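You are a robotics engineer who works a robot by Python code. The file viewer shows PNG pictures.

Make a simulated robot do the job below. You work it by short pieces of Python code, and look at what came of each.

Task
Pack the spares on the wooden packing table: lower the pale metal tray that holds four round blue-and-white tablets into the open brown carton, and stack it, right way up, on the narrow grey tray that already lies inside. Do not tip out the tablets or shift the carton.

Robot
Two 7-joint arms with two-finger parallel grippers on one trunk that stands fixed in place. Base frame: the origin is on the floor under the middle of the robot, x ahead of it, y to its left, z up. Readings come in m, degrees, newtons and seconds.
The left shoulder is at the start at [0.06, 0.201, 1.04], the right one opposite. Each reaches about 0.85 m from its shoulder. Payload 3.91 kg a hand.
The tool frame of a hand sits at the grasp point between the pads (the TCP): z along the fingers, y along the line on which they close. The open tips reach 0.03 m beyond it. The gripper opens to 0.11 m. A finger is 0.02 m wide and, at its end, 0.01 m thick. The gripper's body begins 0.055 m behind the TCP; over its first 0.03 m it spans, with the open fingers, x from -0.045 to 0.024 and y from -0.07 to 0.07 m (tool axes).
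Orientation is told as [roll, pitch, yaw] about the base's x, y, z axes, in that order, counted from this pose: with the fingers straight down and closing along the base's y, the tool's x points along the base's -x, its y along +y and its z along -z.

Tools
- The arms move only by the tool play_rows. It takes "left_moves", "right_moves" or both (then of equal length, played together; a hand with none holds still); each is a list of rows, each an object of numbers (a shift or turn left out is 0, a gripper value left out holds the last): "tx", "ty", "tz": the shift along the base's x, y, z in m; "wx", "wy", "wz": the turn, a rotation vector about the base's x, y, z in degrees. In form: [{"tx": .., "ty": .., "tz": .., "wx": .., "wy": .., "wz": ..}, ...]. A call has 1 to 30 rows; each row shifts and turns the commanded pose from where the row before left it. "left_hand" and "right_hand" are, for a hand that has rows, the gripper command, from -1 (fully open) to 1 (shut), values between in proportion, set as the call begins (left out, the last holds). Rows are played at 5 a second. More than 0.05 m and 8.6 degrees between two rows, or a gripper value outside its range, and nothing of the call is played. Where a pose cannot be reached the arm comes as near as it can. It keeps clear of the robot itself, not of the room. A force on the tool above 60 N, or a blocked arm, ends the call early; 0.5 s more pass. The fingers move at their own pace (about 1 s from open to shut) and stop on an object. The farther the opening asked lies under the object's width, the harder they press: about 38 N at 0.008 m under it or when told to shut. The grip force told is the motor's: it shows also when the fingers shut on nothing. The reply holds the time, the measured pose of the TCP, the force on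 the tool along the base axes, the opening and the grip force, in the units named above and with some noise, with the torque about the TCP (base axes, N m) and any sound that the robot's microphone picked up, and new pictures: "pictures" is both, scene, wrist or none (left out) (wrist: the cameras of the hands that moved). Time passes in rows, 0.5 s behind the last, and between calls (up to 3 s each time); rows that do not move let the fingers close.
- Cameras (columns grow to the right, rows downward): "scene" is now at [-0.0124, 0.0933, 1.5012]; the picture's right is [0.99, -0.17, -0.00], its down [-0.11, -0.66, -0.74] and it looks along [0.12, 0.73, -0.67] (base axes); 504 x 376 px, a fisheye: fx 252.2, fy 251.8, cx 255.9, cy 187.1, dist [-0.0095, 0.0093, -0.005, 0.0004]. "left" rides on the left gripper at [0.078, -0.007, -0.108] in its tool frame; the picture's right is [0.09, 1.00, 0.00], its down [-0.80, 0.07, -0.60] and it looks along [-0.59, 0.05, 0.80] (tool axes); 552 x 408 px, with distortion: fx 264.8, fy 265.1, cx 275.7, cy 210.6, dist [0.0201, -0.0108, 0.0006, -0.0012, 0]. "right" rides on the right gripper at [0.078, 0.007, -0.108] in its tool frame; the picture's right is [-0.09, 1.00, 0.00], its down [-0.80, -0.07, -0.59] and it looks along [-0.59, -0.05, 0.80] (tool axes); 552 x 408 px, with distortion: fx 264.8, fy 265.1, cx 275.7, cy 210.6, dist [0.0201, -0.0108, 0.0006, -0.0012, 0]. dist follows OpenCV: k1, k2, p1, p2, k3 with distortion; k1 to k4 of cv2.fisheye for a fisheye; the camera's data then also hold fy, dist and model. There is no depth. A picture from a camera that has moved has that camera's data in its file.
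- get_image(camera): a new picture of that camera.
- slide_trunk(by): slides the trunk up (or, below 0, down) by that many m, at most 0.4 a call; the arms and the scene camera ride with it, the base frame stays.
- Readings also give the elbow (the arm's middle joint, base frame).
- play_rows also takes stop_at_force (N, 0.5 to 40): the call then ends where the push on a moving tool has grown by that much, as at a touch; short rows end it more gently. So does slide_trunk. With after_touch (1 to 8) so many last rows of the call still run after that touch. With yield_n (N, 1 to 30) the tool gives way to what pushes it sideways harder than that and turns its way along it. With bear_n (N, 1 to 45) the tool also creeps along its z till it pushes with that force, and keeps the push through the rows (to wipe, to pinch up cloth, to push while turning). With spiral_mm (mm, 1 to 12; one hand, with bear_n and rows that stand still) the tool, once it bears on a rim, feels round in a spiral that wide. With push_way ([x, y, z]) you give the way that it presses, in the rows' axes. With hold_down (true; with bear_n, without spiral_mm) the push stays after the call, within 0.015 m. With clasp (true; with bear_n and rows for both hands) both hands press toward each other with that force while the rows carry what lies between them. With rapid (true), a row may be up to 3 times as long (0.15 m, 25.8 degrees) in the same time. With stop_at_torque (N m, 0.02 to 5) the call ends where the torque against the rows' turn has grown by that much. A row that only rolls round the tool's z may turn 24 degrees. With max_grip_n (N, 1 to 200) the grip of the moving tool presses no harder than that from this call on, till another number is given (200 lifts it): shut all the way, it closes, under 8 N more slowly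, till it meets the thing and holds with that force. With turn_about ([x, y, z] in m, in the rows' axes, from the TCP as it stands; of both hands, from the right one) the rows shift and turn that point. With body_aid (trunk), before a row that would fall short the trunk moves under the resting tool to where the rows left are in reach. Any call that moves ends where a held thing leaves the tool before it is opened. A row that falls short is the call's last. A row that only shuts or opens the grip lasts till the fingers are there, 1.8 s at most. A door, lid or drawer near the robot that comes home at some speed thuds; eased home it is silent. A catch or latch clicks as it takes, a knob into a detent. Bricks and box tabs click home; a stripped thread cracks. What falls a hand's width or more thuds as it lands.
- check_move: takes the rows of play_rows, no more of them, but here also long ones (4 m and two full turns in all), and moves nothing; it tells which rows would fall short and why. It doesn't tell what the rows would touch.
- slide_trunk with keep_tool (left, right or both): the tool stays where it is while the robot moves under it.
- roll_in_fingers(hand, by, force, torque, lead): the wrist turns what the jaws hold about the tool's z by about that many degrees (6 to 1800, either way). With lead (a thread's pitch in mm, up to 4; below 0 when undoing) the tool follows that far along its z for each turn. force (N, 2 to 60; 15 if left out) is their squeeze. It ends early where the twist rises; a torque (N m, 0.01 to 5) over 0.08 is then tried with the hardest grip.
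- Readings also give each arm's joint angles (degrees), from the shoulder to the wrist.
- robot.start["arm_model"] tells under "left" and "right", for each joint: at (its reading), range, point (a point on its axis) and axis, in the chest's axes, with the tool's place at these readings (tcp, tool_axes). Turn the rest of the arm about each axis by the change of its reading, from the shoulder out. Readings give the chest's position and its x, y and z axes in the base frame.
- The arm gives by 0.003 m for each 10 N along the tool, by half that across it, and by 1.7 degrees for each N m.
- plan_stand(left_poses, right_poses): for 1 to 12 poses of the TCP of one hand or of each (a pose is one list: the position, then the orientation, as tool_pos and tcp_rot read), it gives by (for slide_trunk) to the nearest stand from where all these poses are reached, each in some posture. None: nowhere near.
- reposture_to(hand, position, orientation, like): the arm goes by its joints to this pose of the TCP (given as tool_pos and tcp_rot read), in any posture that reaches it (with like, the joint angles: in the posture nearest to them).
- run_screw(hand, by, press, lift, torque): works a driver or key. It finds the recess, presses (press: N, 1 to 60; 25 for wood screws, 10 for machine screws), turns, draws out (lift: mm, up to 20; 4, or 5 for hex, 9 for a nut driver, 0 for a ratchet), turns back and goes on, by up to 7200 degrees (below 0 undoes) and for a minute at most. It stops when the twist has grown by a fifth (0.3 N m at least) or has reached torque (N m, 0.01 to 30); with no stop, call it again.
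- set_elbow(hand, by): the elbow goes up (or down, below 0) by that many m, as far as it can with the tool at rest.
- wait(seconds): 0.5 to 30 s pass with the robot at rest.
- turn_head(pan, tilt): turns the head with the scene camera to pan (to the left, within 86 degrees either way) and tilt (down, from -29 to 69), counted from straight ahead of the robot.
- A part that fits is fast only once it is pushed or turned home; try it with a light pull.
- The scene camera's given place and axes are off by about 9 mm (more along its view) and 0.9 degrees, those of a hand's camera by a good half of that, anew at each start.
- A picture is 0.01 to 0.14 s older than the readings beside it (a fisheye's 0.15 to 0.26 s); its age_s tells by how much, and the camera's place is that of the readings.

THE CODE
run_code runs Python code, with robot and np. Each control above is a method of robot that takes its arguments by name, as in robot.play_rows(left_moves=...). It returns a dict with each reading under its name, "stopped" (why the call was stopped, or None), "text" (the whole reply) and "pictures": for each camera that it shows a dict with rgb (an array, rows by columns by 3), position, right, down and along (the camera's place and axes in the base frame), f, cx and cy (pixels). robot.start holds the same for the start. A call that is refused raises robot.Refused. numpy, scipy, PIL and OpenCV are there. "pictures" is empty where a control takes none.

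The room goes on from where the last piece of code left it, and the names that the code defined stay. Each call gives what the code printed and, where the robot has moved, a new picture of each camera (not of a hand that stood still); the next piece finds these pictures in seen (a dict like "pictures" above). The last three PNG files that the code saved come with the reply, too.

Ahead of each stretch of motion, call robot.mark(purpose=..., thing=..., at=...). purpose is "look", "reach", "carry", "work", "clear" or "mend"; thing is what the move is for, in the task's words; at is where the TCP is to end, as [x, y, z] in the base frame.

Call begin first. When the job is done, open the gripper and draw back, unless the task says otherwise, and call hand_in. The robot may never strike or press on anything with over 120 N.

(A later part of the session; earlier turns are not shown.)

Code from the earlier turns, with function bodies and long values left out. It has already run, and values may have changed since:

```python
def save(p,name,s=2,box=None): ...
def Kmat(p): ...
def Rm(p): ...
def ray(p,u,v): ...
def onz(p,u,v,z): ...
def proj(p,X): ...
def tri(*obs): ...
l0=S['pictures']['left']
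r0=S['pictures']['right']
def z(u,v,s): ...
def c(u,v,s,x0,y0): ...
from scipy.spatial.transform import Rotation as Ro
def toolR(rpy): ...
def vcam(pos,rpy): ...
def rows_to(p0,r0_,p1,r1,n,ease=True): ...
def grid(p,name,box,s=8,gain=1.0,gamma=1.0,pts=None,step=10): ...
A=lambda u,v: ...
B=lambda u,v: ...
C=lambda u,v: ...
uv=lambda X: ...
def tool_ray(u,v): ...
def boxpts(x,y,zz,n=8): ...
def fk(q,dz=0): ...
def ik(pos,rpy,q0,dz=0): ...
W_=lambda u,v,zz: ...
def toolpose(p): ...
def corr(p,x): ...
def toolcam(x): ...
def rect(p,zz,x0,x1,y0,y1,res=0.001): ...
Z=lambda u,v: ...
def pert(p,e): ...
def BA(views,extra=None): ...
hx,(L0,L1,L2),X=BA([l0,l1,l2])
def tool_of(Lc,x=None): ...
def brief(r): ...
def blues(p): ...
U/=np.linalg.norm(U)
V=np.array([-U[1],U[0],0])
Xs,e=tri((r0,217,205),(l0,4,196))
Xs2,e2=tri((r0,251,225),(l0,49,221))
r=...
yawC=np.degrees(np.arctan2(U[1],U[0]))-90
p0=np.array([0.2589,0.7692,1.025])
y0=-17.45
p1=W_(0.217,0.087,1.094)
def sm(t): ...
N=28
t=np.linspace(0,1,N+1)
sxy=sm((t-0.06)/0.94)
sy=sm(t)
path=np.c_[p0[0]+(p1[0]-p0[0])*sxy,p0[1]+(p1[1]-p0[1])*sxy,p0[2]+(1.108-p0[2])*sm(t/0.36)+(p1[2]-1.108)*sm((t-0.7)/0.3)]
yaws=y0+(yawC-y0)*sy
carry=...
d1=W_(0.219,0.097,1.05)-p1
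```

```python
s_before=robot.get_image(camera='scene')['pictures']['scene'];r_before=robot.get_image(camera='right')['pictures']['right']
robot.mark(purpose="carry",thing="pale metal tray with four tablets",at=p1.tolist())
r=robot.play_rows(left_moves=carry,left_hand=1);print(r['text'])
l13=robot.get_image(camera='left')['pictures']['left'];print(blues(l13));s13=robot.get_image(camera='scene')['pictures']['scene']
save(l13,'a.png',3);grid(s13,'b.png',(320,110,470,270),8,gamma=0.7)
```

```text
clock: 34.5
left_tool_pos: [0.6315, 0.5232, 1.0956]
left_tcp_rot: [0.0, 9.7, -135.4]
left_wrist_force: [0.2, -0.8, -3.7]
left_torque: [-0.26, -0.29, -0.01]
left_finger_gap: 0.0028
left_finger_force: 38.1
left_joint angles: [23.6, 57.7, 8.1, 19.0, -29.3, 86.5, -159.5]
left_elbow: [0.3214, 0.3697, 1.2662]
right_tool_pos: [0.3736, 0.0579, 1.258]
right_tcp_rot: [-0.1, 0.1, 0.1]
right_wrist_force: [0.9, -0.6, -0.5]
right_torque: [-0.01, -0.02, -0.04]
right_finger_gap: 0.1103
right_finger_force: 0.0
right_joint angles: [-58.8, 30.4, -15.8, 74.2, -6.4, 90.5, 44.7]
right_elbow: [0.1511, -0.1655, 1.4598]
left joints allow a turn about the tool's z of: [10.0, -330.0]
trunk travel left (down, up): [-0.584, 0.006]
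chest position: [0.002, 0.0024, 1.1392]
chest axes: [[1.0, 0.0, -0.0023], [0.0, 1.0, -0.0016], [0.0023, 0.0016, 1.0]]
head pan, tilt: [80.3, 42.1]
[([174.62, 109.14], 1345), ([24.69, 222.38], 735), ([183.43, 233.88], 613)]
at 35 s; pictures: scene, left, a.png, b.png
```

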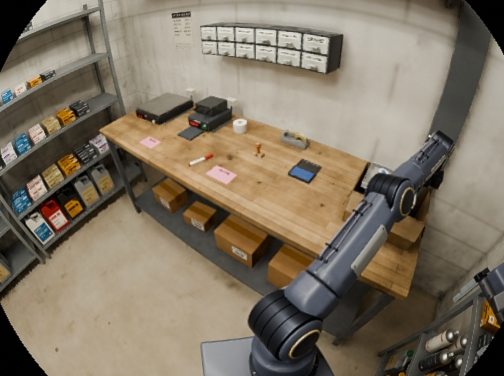

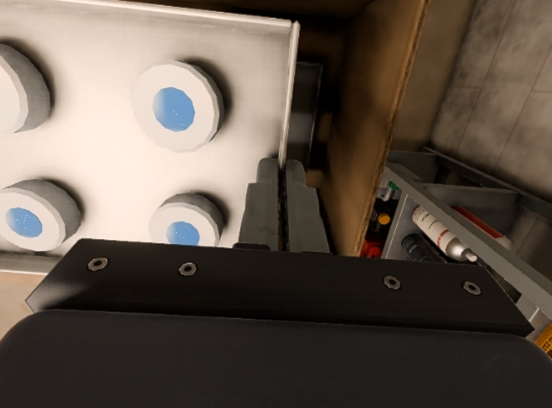

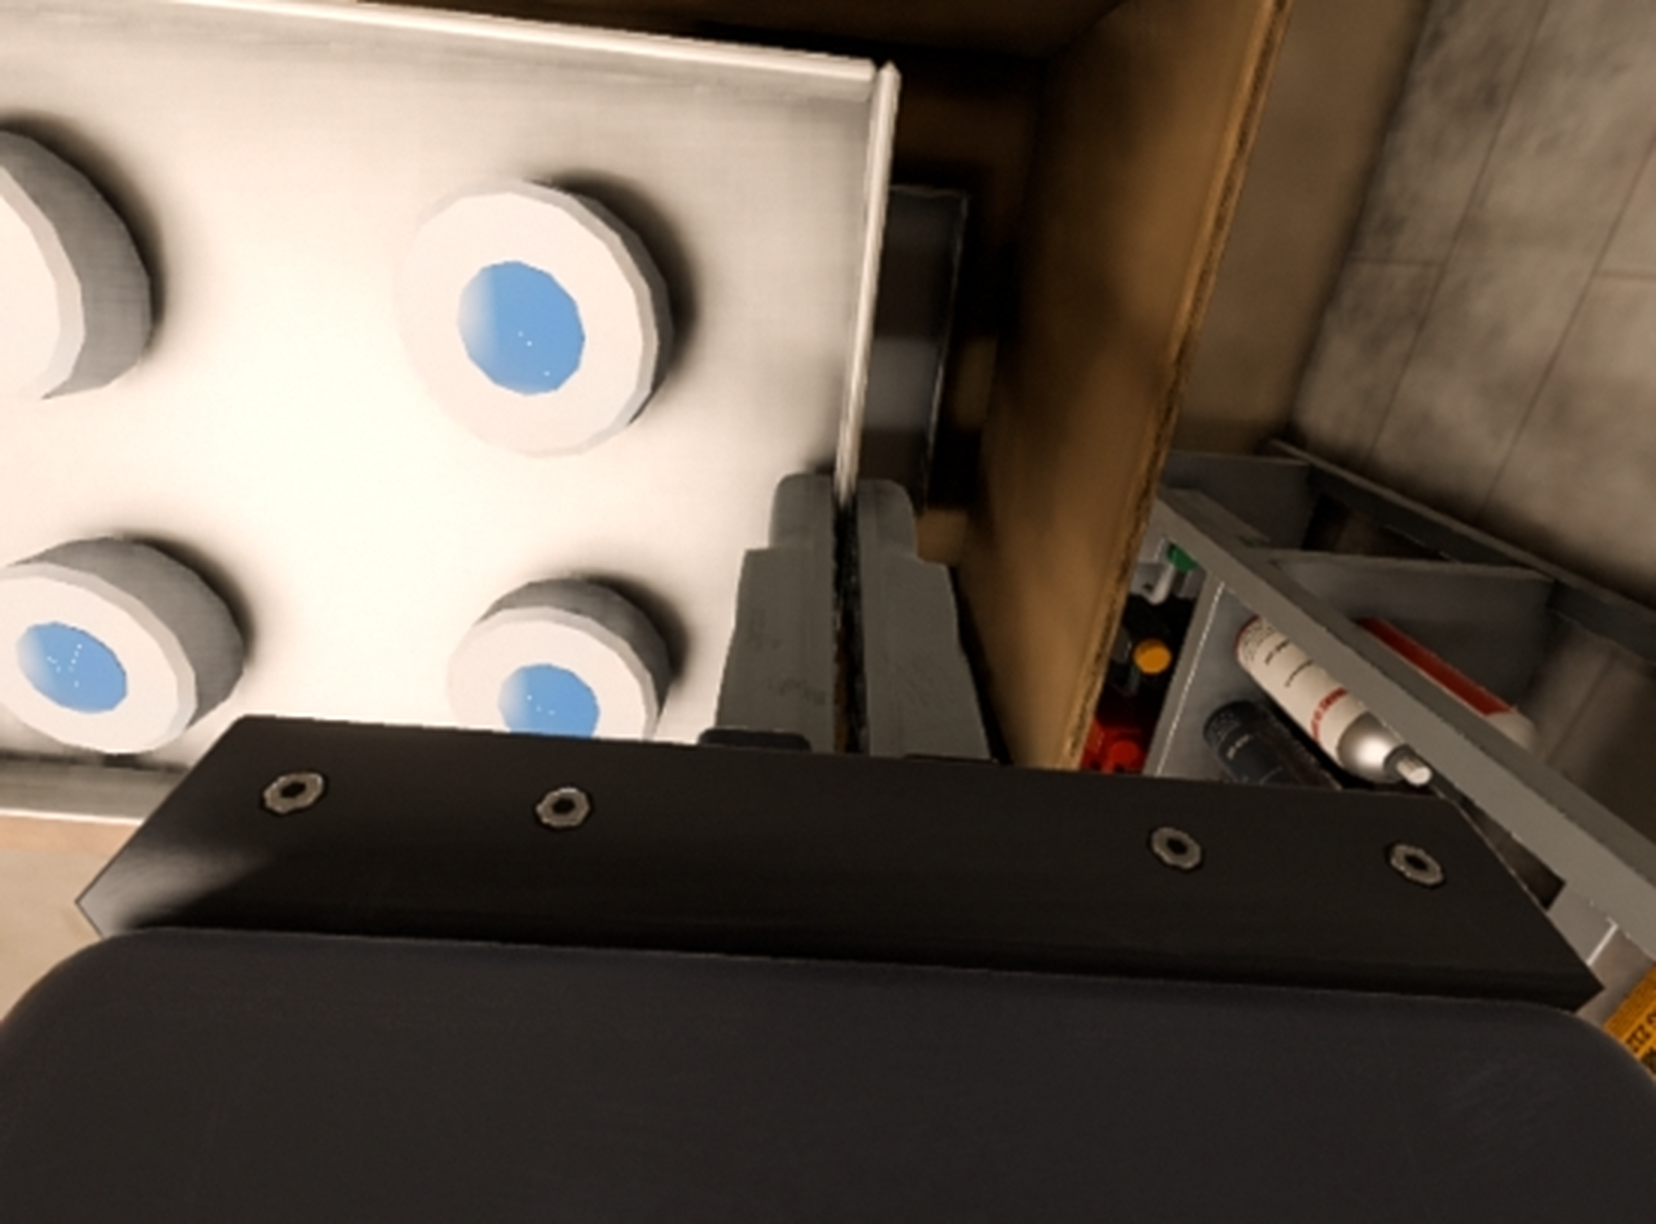

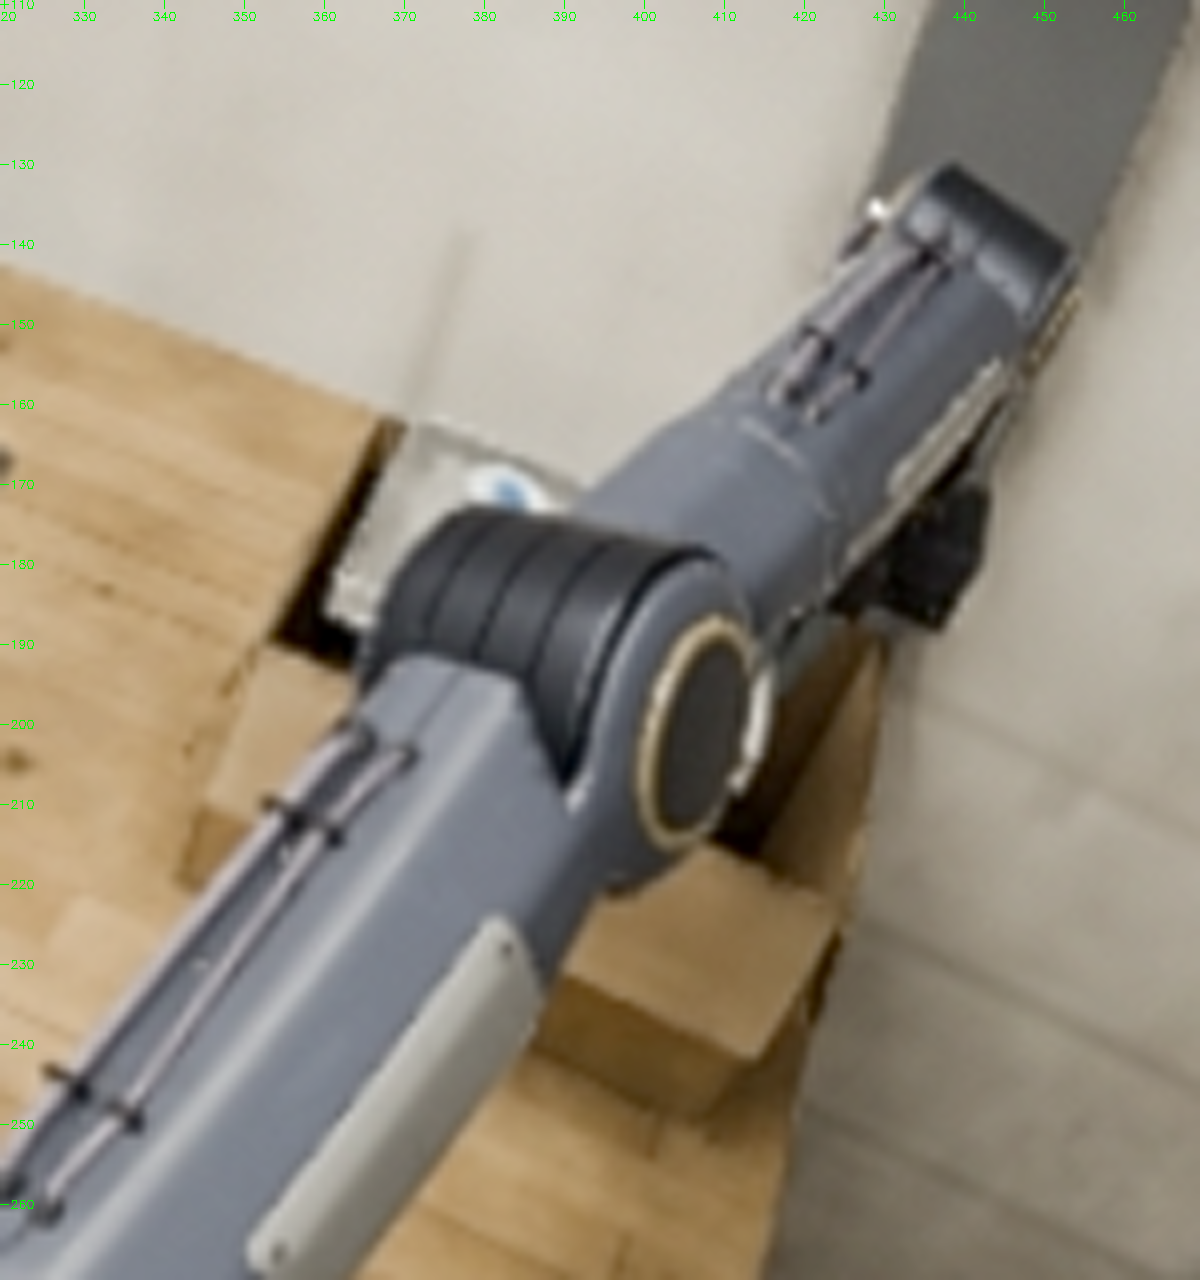

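```python
L13=corr(l13,hx);t13,R13=tool_of(L13);print('tcp',uv(t13),uv(np.array(r['left_tool_pos'])))
print('grey FR',[ (uv(a),b) for a,b in [tri((L13,*Z(969,193)),(L1,*B(153,448)))]],'floor FR',[(uv(a),b) for a,b in [tri((L13,*Z(1050,60)),(L1,*B(88,530)))]])
print('grey',uv(onz(L13,*Z(969,193),0.896)),uv(onz(L13,*Z(925,513),0.896)),'floor',uv(onz(L13,*Z(1050,60),0.884)))
for px in [(1262,0),(1165,365),(1060,765)]: print('rim',uv(onz(L13,*Z(*px),1.036)))
line=[W_(0.280,v,1.036) for v in np.linspace(0,0.2,21)]+[W_(0.258,v,0.896) for v in np.linspace(0.044,0.158,8)]+[W_(0.28,0.202,zz) for zz in np.linspace(0.884,0.95,6)]
grid(l13,'a.png',(270,0,450,270),5,gamma=0.5,pts=proj(L13,line))
r13=robot.get_image(camera='right')['pictures']['right'];grid(r13,'b.png',(420,130,552,330),6,gamma=0.7)
```

```text
tcp [0.214  0.0875 1.0953] [0.2162 0.0861 1.0956]
grey FR [(array([0.257 , 0.1579, 0.8974]), [0.0003, 0.0003])] floor FR [(array([0.2784, 0.1994, 0.8875]), [0.0009, 0.0009])]
grey [0.2575 0.1579 0.896 ] [0.2593 0.0424 0.896 ] floor [0.28   0.1996 0.884 ]
rim [0.2807 0.1849 1.036 ]
rim [0.2812 0.1234 1.036 ]
rim [0.2822 0.0198 1.036 ]
at 35 s; pictures: a.png, b.png
```

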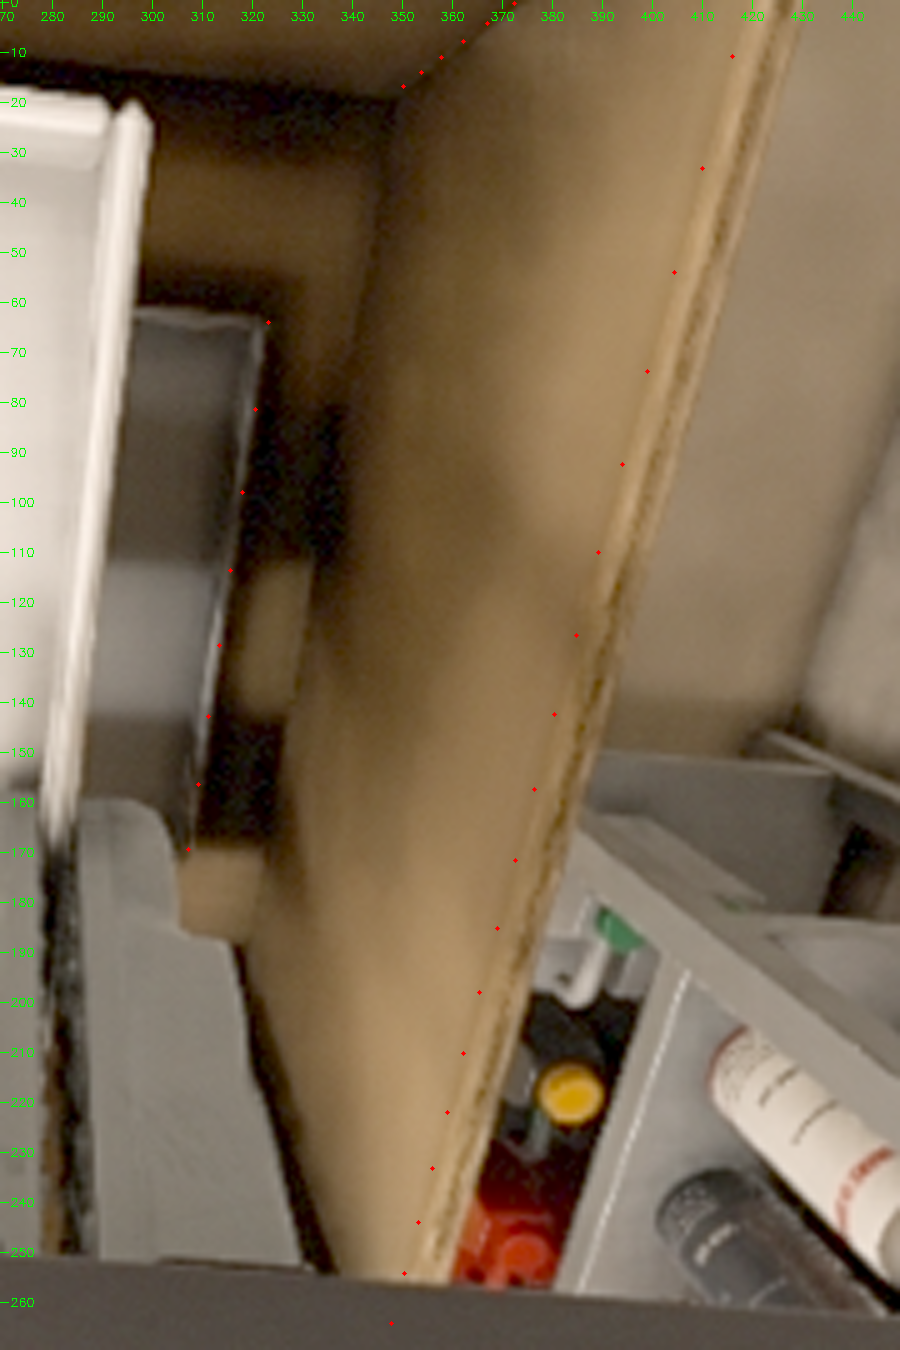

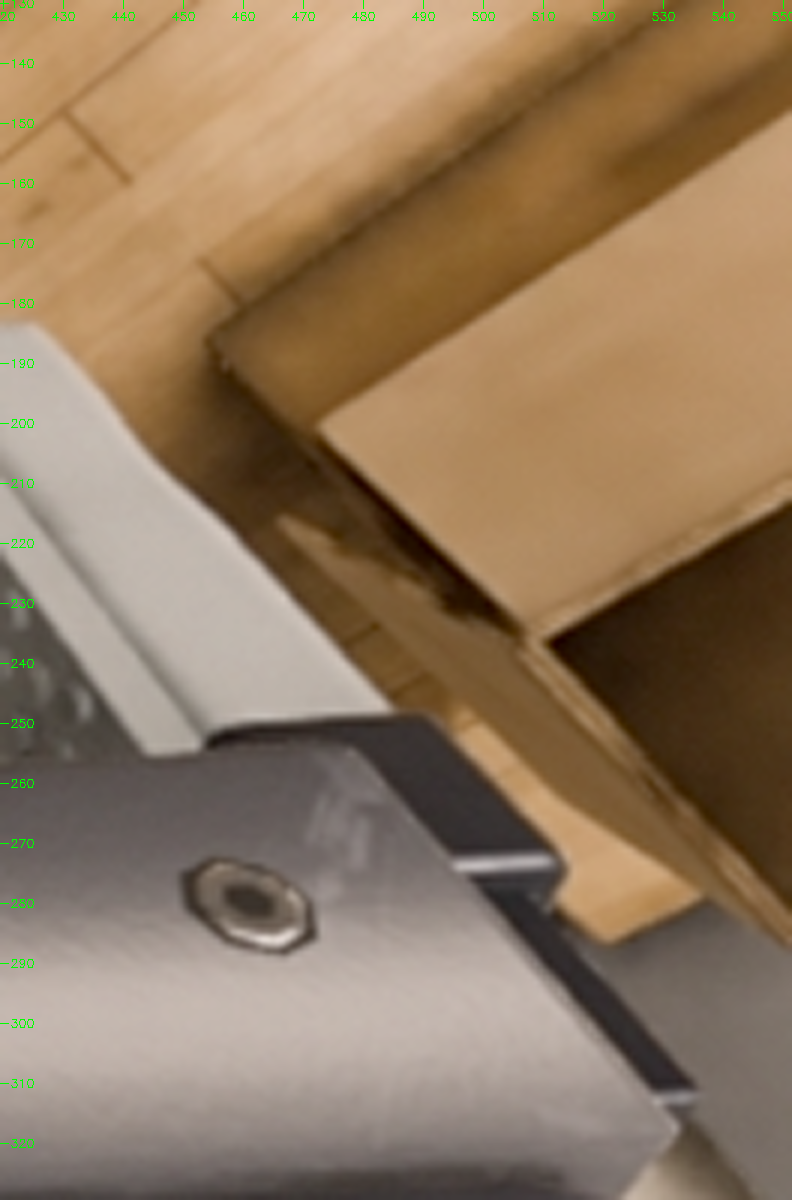

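```python
n=11;t=np.linspace(0,1,n+1)
dxy=0.0035*U+0.0085*V
pp=np.outer(sm(t/0.55),dxy)+np.outer(sm(t),[0,0,-0.099])
rows=[dict(tx=float(d[0]),ty=float(d[1]),tz=float(d[2]),wz=float(w)) for d,w in zip(np.diff(pp,axis=0),np.diff(0.55*sm(t/0.55)))]
robot.mark(purpose="carry",thing="pale metal tray with four tablets",at=(p1+dxy+[0,0,0.931-p1[2]]).tolist())
r=robot.play_rows(left_moves=rows,left_hand=1);brief(r)
l14=robot.get_image(camera='left')['pictures']['left'];print(blues(l14));s14=robot.get_image(camera='scene')['pictures']['scene']
L14=corr(l14,hx);t14,R14=tool_of(L14);print('tcp',uv(t14),uv(np.array(r['left_tool_pos'])))
print('body corners',[uv(t14+R14@[a,0.055,b]) for a in (0.024,-0.045) for b in(-0.055,-0.11)])
grid(l14,'a.png',(0,0,552,408),3,gamma=0.6,pts=proj(L14,line),step=50);grid(s14,'b.png',(320,110,470,270),8,gamma=0.6)
```

```text
{'stopped': None, 'clock': 37.7, 'left_tool_pos': [0.6414, 0.526, 0.9955], 'left_tcp_rot': [0.1, 9.8, -134.9], 'left_wrist_force': [0.1, 0.6, -4.3], 'left_torque': [-0.28, -0.31, 0.0], 'left_finger_gap': 0.0028, 'left_finger_force': 38.4, 'left_joint angles': [26.7, 62.6, 7.6, 26.5, -29.1, 74.2, -156.6]}
[([174.57, 109.15], 1350), ([24.57, 222.49], 753), ([183.31, 233.83], 622)]
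tcp [0.2194 0.0945 0.9971] [0.2212 0.0951 0.9955]
body corners [array([0.2744, 0.1091, 1.0553]), array([0.2746, 0.0997, 1.1095]), array([0.2748, 0.0411, 1.0436]), array([0.2749, 0.0317, 1.0978])]
at 38 s; pictures: scene, left, a.png, b.png
```

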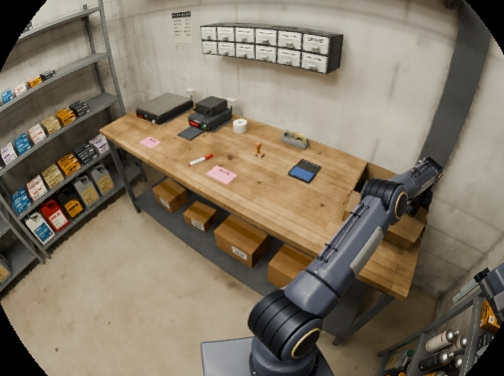

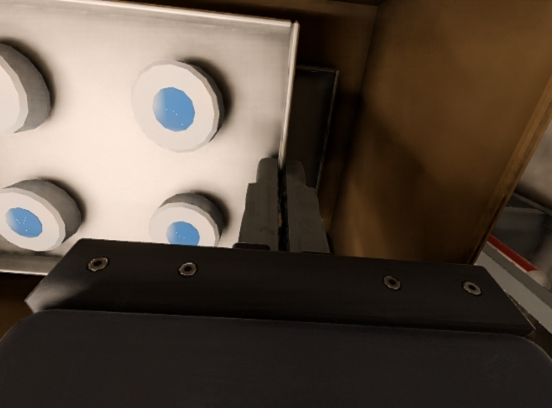

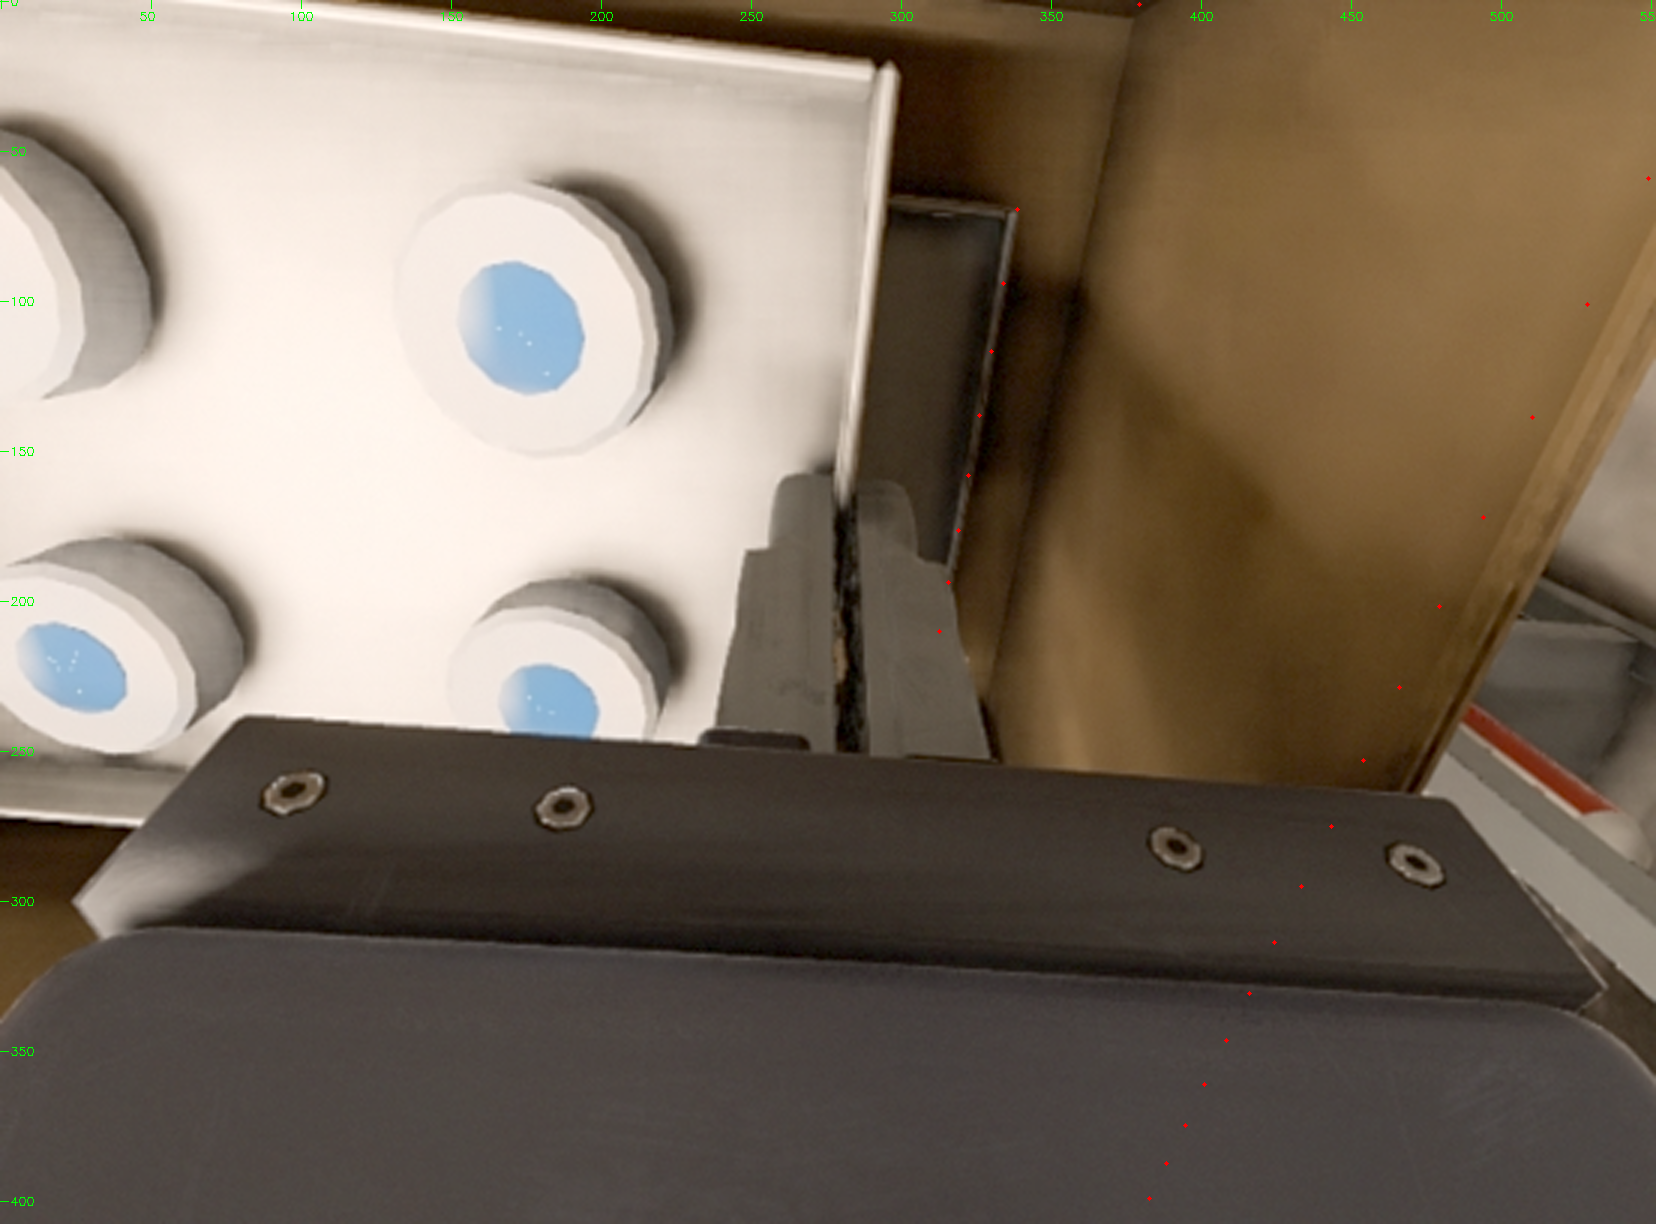

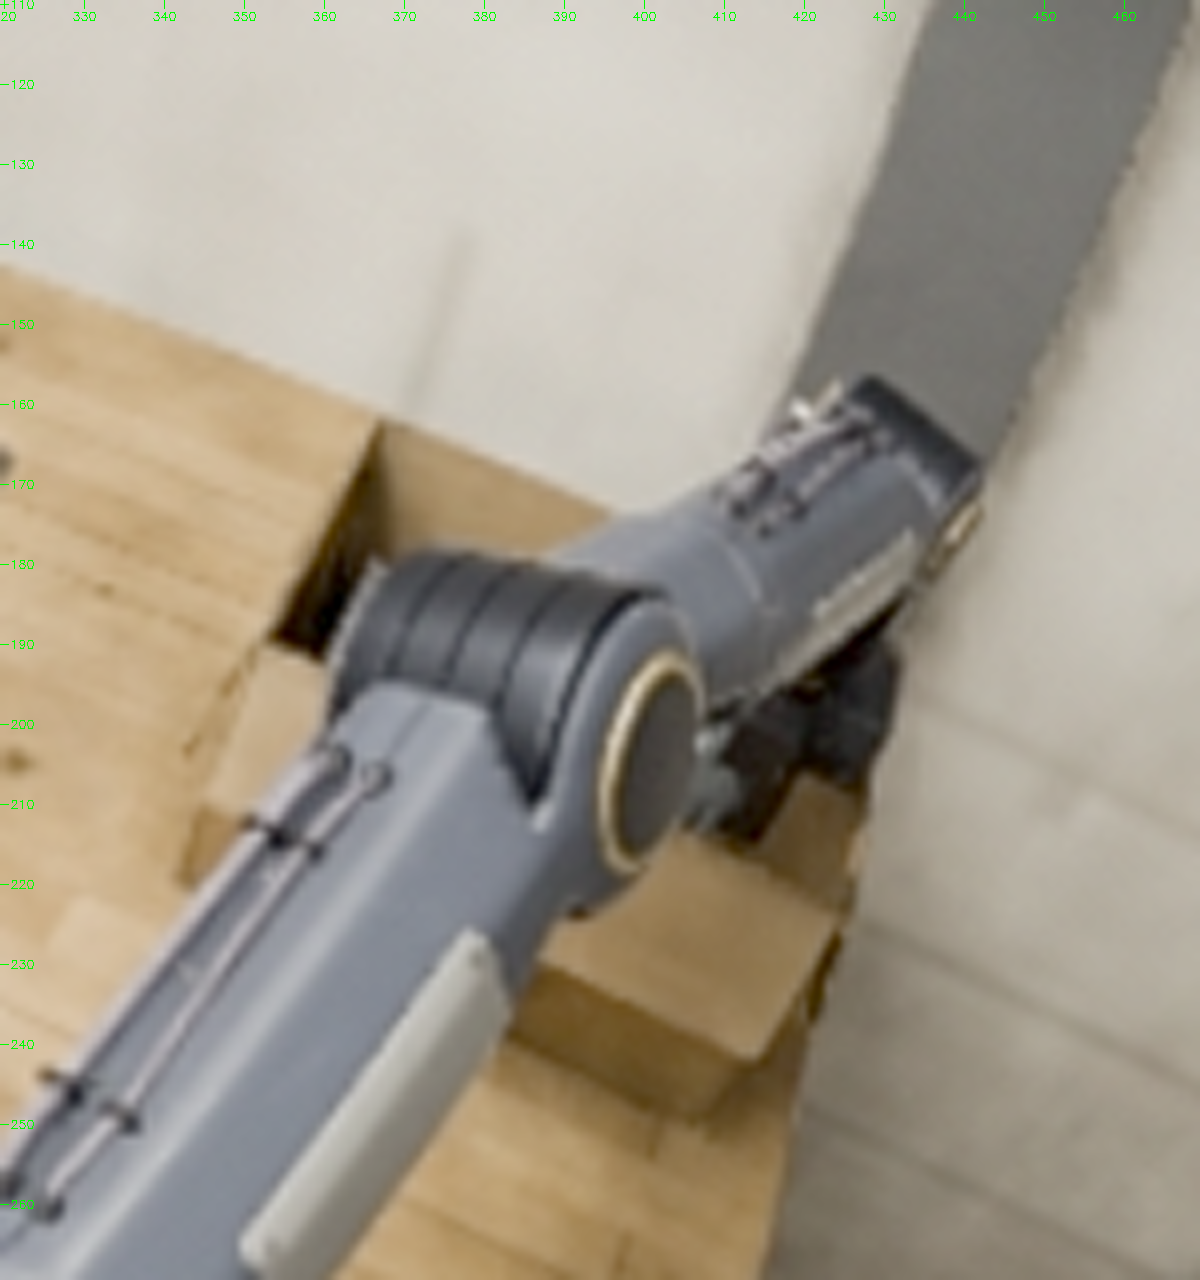

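```python
dzs=[0.002]+[0.003]*5+[0.005]*7+[0.003,0.002]+[0.0013]*13
rows=[{'tz':-d} for d in dzs]
sh=(-0.001*U+0.001*V)/2
for k in rows[:2]: k.update(tx=float(sh[0]),ty=float(sh[1]))
r=robot.play_rows(left_moves=rows,left_hand=1,stop_at_force=4);brief(r)
l15=robot.get_image(camera='left')['pictures']['left'];print(blues(l15));s15=robot.get_image(camera='scene')['pictures']['scene']
L15=corr(l15,hx);t15,R15=tool_of(L15);print('tcp',uv(t15),uv(np.array(r['left_tool_pos'])))
grid(l15,'a.png',(0,0,552,408),3,gamma=0.6,pts=proj(L15,line[21:29]),step=50);grid(s15,'b.png',(320,110,470,270),8,gamma=0.6)
```

```text
{'stopped': "stopped in row 22 (left hand): the force on the tool changed by as much as was asked; the commanded pose now lies on the row's line, as far along as the tool got", 'clock': 42.5, 'left_tool_pos': [0.6401, 0.5276, 0.9325], 'left_tcp_rot': [-0.6, 9.9, -134.9], 'left_wrist_force': [-1.1, -0.2, -1.5], 'left_torque': [0.03, -0.18, 0.07], 'left_finger_gap': 0.0028, 'left_finger_force': 37.9, 'left_joint angles': [28.4, 67.0, 6.9, 28.6, -29.6, 67.5, -155.5]}
[([174.05, 109.33], 1406), ([21.27, 224.13], 831), ([182.79, 234.15], 635)]
tcp [0.2178 0.0949 0.9333] [0.2192 0.0953 0.9325]
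at 43 s; pictures: scene, left, a.png, b.png
```

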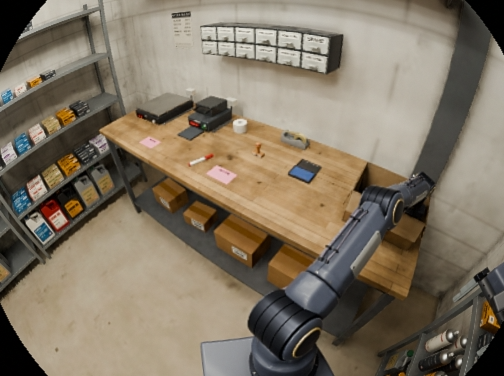

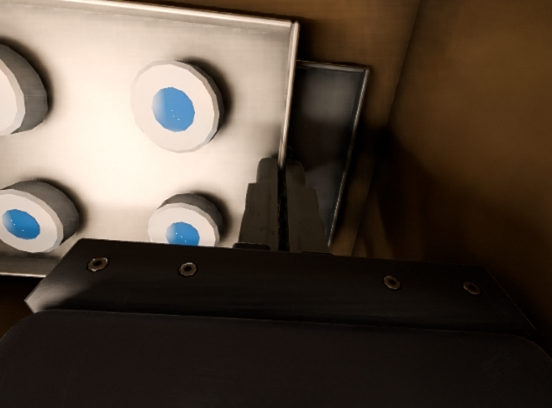

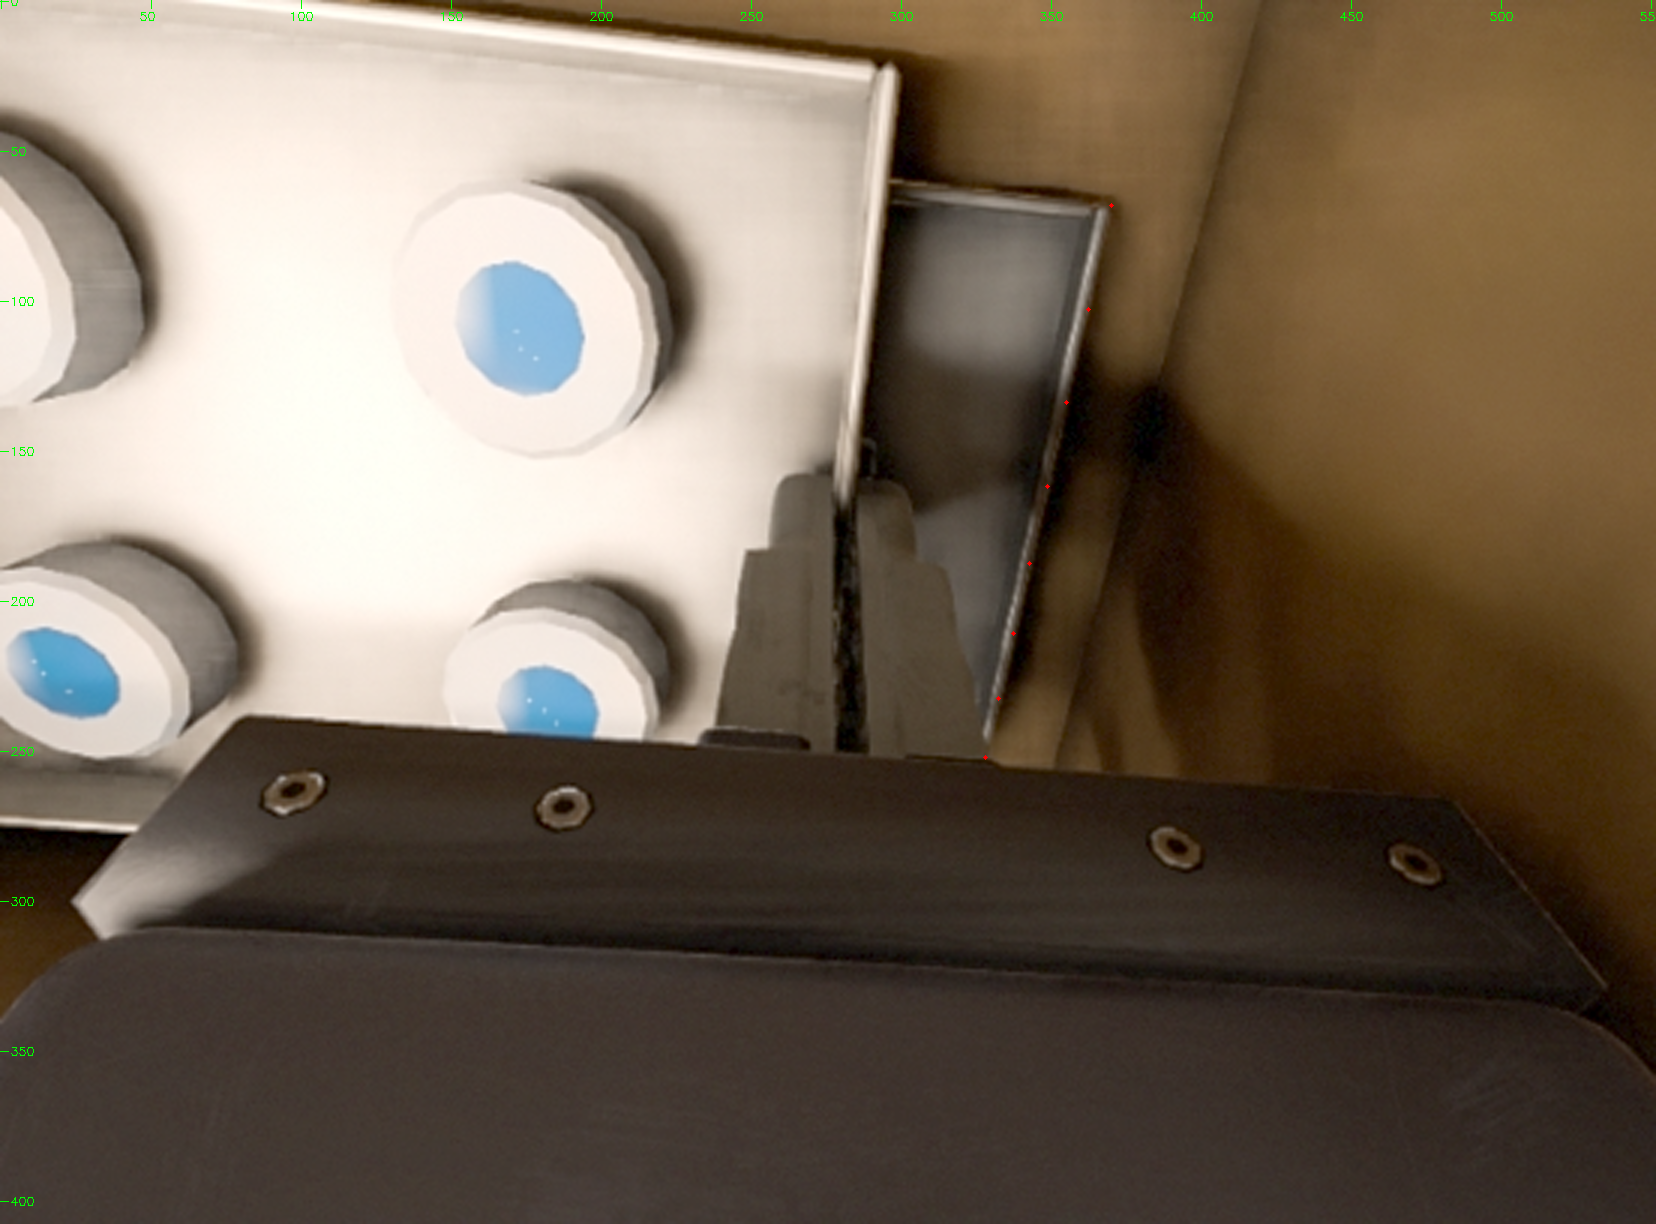

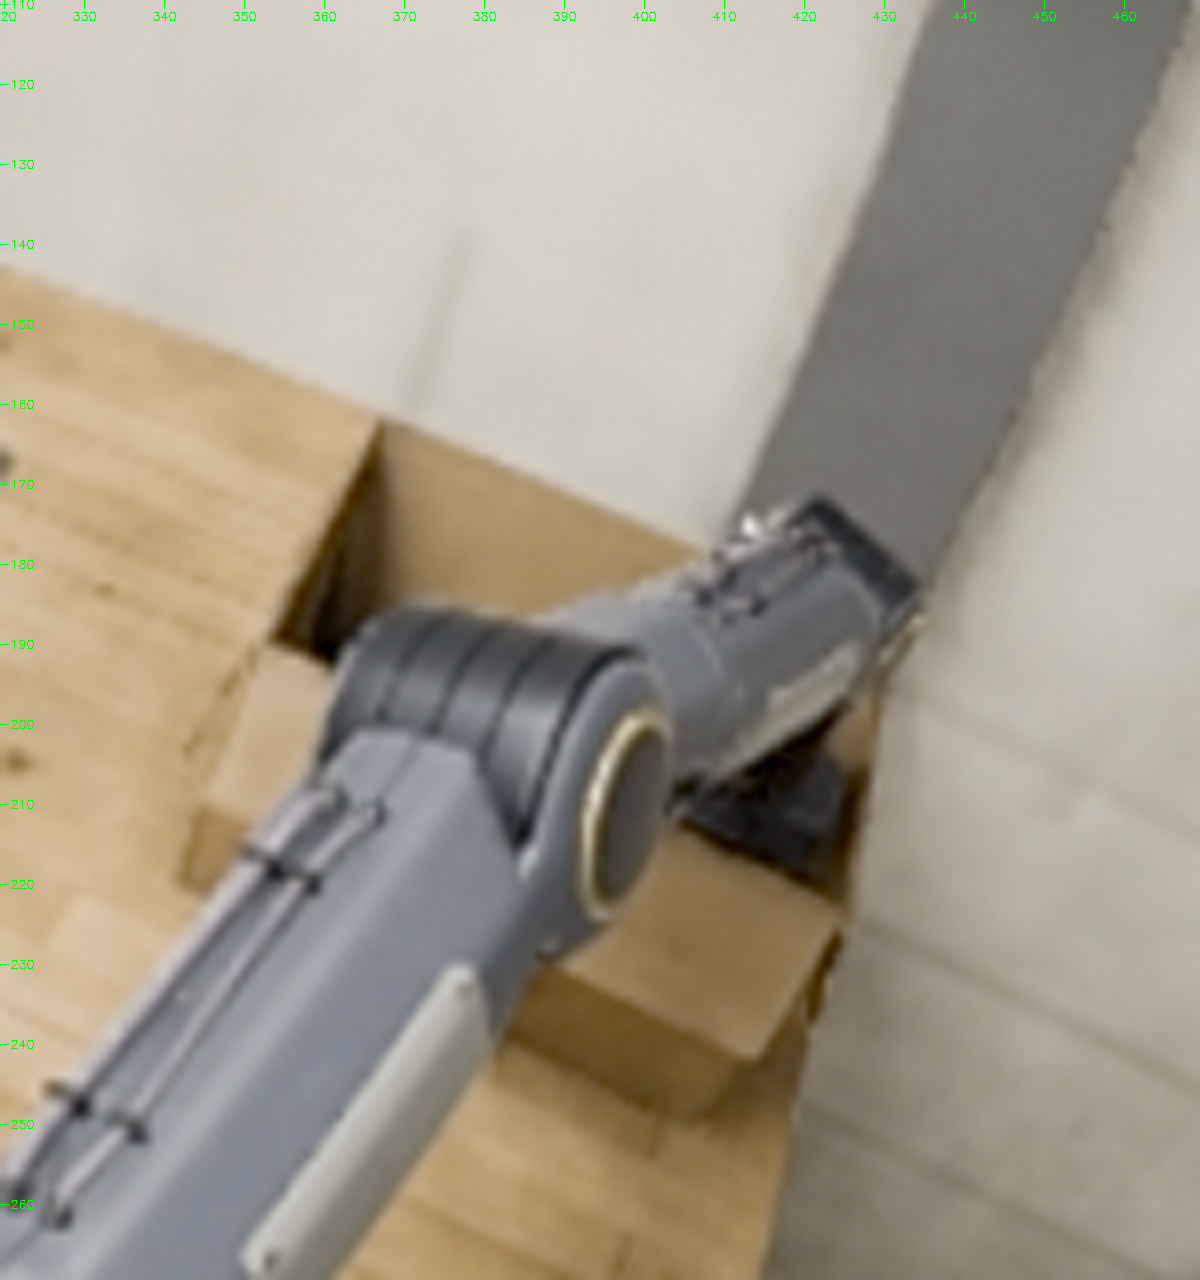

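```python
here=np.array(r['left_tool_pos'])
up=np.array([0,0,0.20])-0.03*V-0.06*U
n=13;t=np.linspace(0,1,n+1)
pp=np.outer(sm(t),[0,0,up[2]])+np.outer(sm((t-0.3)/0.7),[up[0],up[1],0])
out=[dict(tx=float(d[0]),ty=float(d[1]),tz=float(d[2])) for d in np.diff(pp,axis=0)]
chk=robot.check_move(left_moves=out)['text'];print(chk)
robot.mark(purpose="clear",thing="pale metal tray with four tablets",at=(here+up).tolist())
r=robot.play_rows(left_moves=[{'tz':-0.0005},{},{}],left_hand=0.64);brief(r)
l16=robot.get_image(camera='left')['pictures']['left'];print(blues(l16))
if r['left_finger_gap']>0.015 and 'every row' in chk:
    r=robot.play_rows(left_moves=out,left_hand=0.64);print(r['text'])
l17=robot.get_image(camera='left')['pictures']['left'];s17=robot.get_image(camera='scene')['pictures']['scene']
grid(l16,'a.png',(0,0,552,408),2,gamma=0.6,step=50);grid(l17,'b.png',(0,0,552,408),3,gamma=0.6,step=50)
```

```text
every row is in reach
{'stopped': None, 'clock': 44.2, 'left_tool_pos': [0.6403, 0.527, 0.9327], 'left_tcp_rot': [-0.1, 10.0, -134.8], 'left_wrist_force': [0.1, 1.2, 0.5], 'left_mean force': [0.15, -0.24, -0.25], 'left_torque': [0.03, 0.01, 0.0], 'left_finger_gap': 0.0194, 'left_finger_force': 0.1, 'left_joint angles': [28.7, 66.4, 7.0, 30.0, -29.5, 66.4, -155.2]}
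[([174.19, 109.36], 1412), ([19.23, 225.04], 843), ([182.63, 234.44], 620)]
clock: 47.1
left_tool_pos: [0.5774, 0.5502, 1.134]
left_tcp_rot: [0.0, 10.1, -134.8]
left_wrist_force: [0.1, -0.1, 0.3]
left_torque: [0.01, 0.0, 0.0]
left_finger_gap: 0.0194
left_finger_force: 0.1
left_joint angles: [28.1, 44.3, 8.0, 35.5, -27.5, 82.4, -160.0]
left_elbow: [0.2687, 0.3898, 1.3281]
right_tool_pos: [0.3737, 0.0578, 1.258]
right_tcp_rot: [-0.1, 0.1, 0.1]
right_wrist_force: [0.2, 0.6, 0.2]
right_torque: [-0.01, 0.0, -0.01]
right_finger_gap: 0.1103
right_finger_force: 0.0
right_joint angles: [-58.7, 30.5, -15.8, 74.1, -6.3, 90.5, 44.7]
right_elbow: [0.1478, -0.1623, 1.4602]
left joints allow a turn about the tool's z of: [10.0, -340.0]
trunk travel left (down, up): [-0.582, 0.008]
chest position: [0.0015, 0.0022, 1.1392]
chest axes: [[1.0, 0.0, -0.0019], [0.0, 1.0, -0.0014], [0.0019, 0.0014, 1.0]]
head pan, tilt: [80.3, 42.1]
at 47 s; pictures: scene, left, a.png, b.png
```

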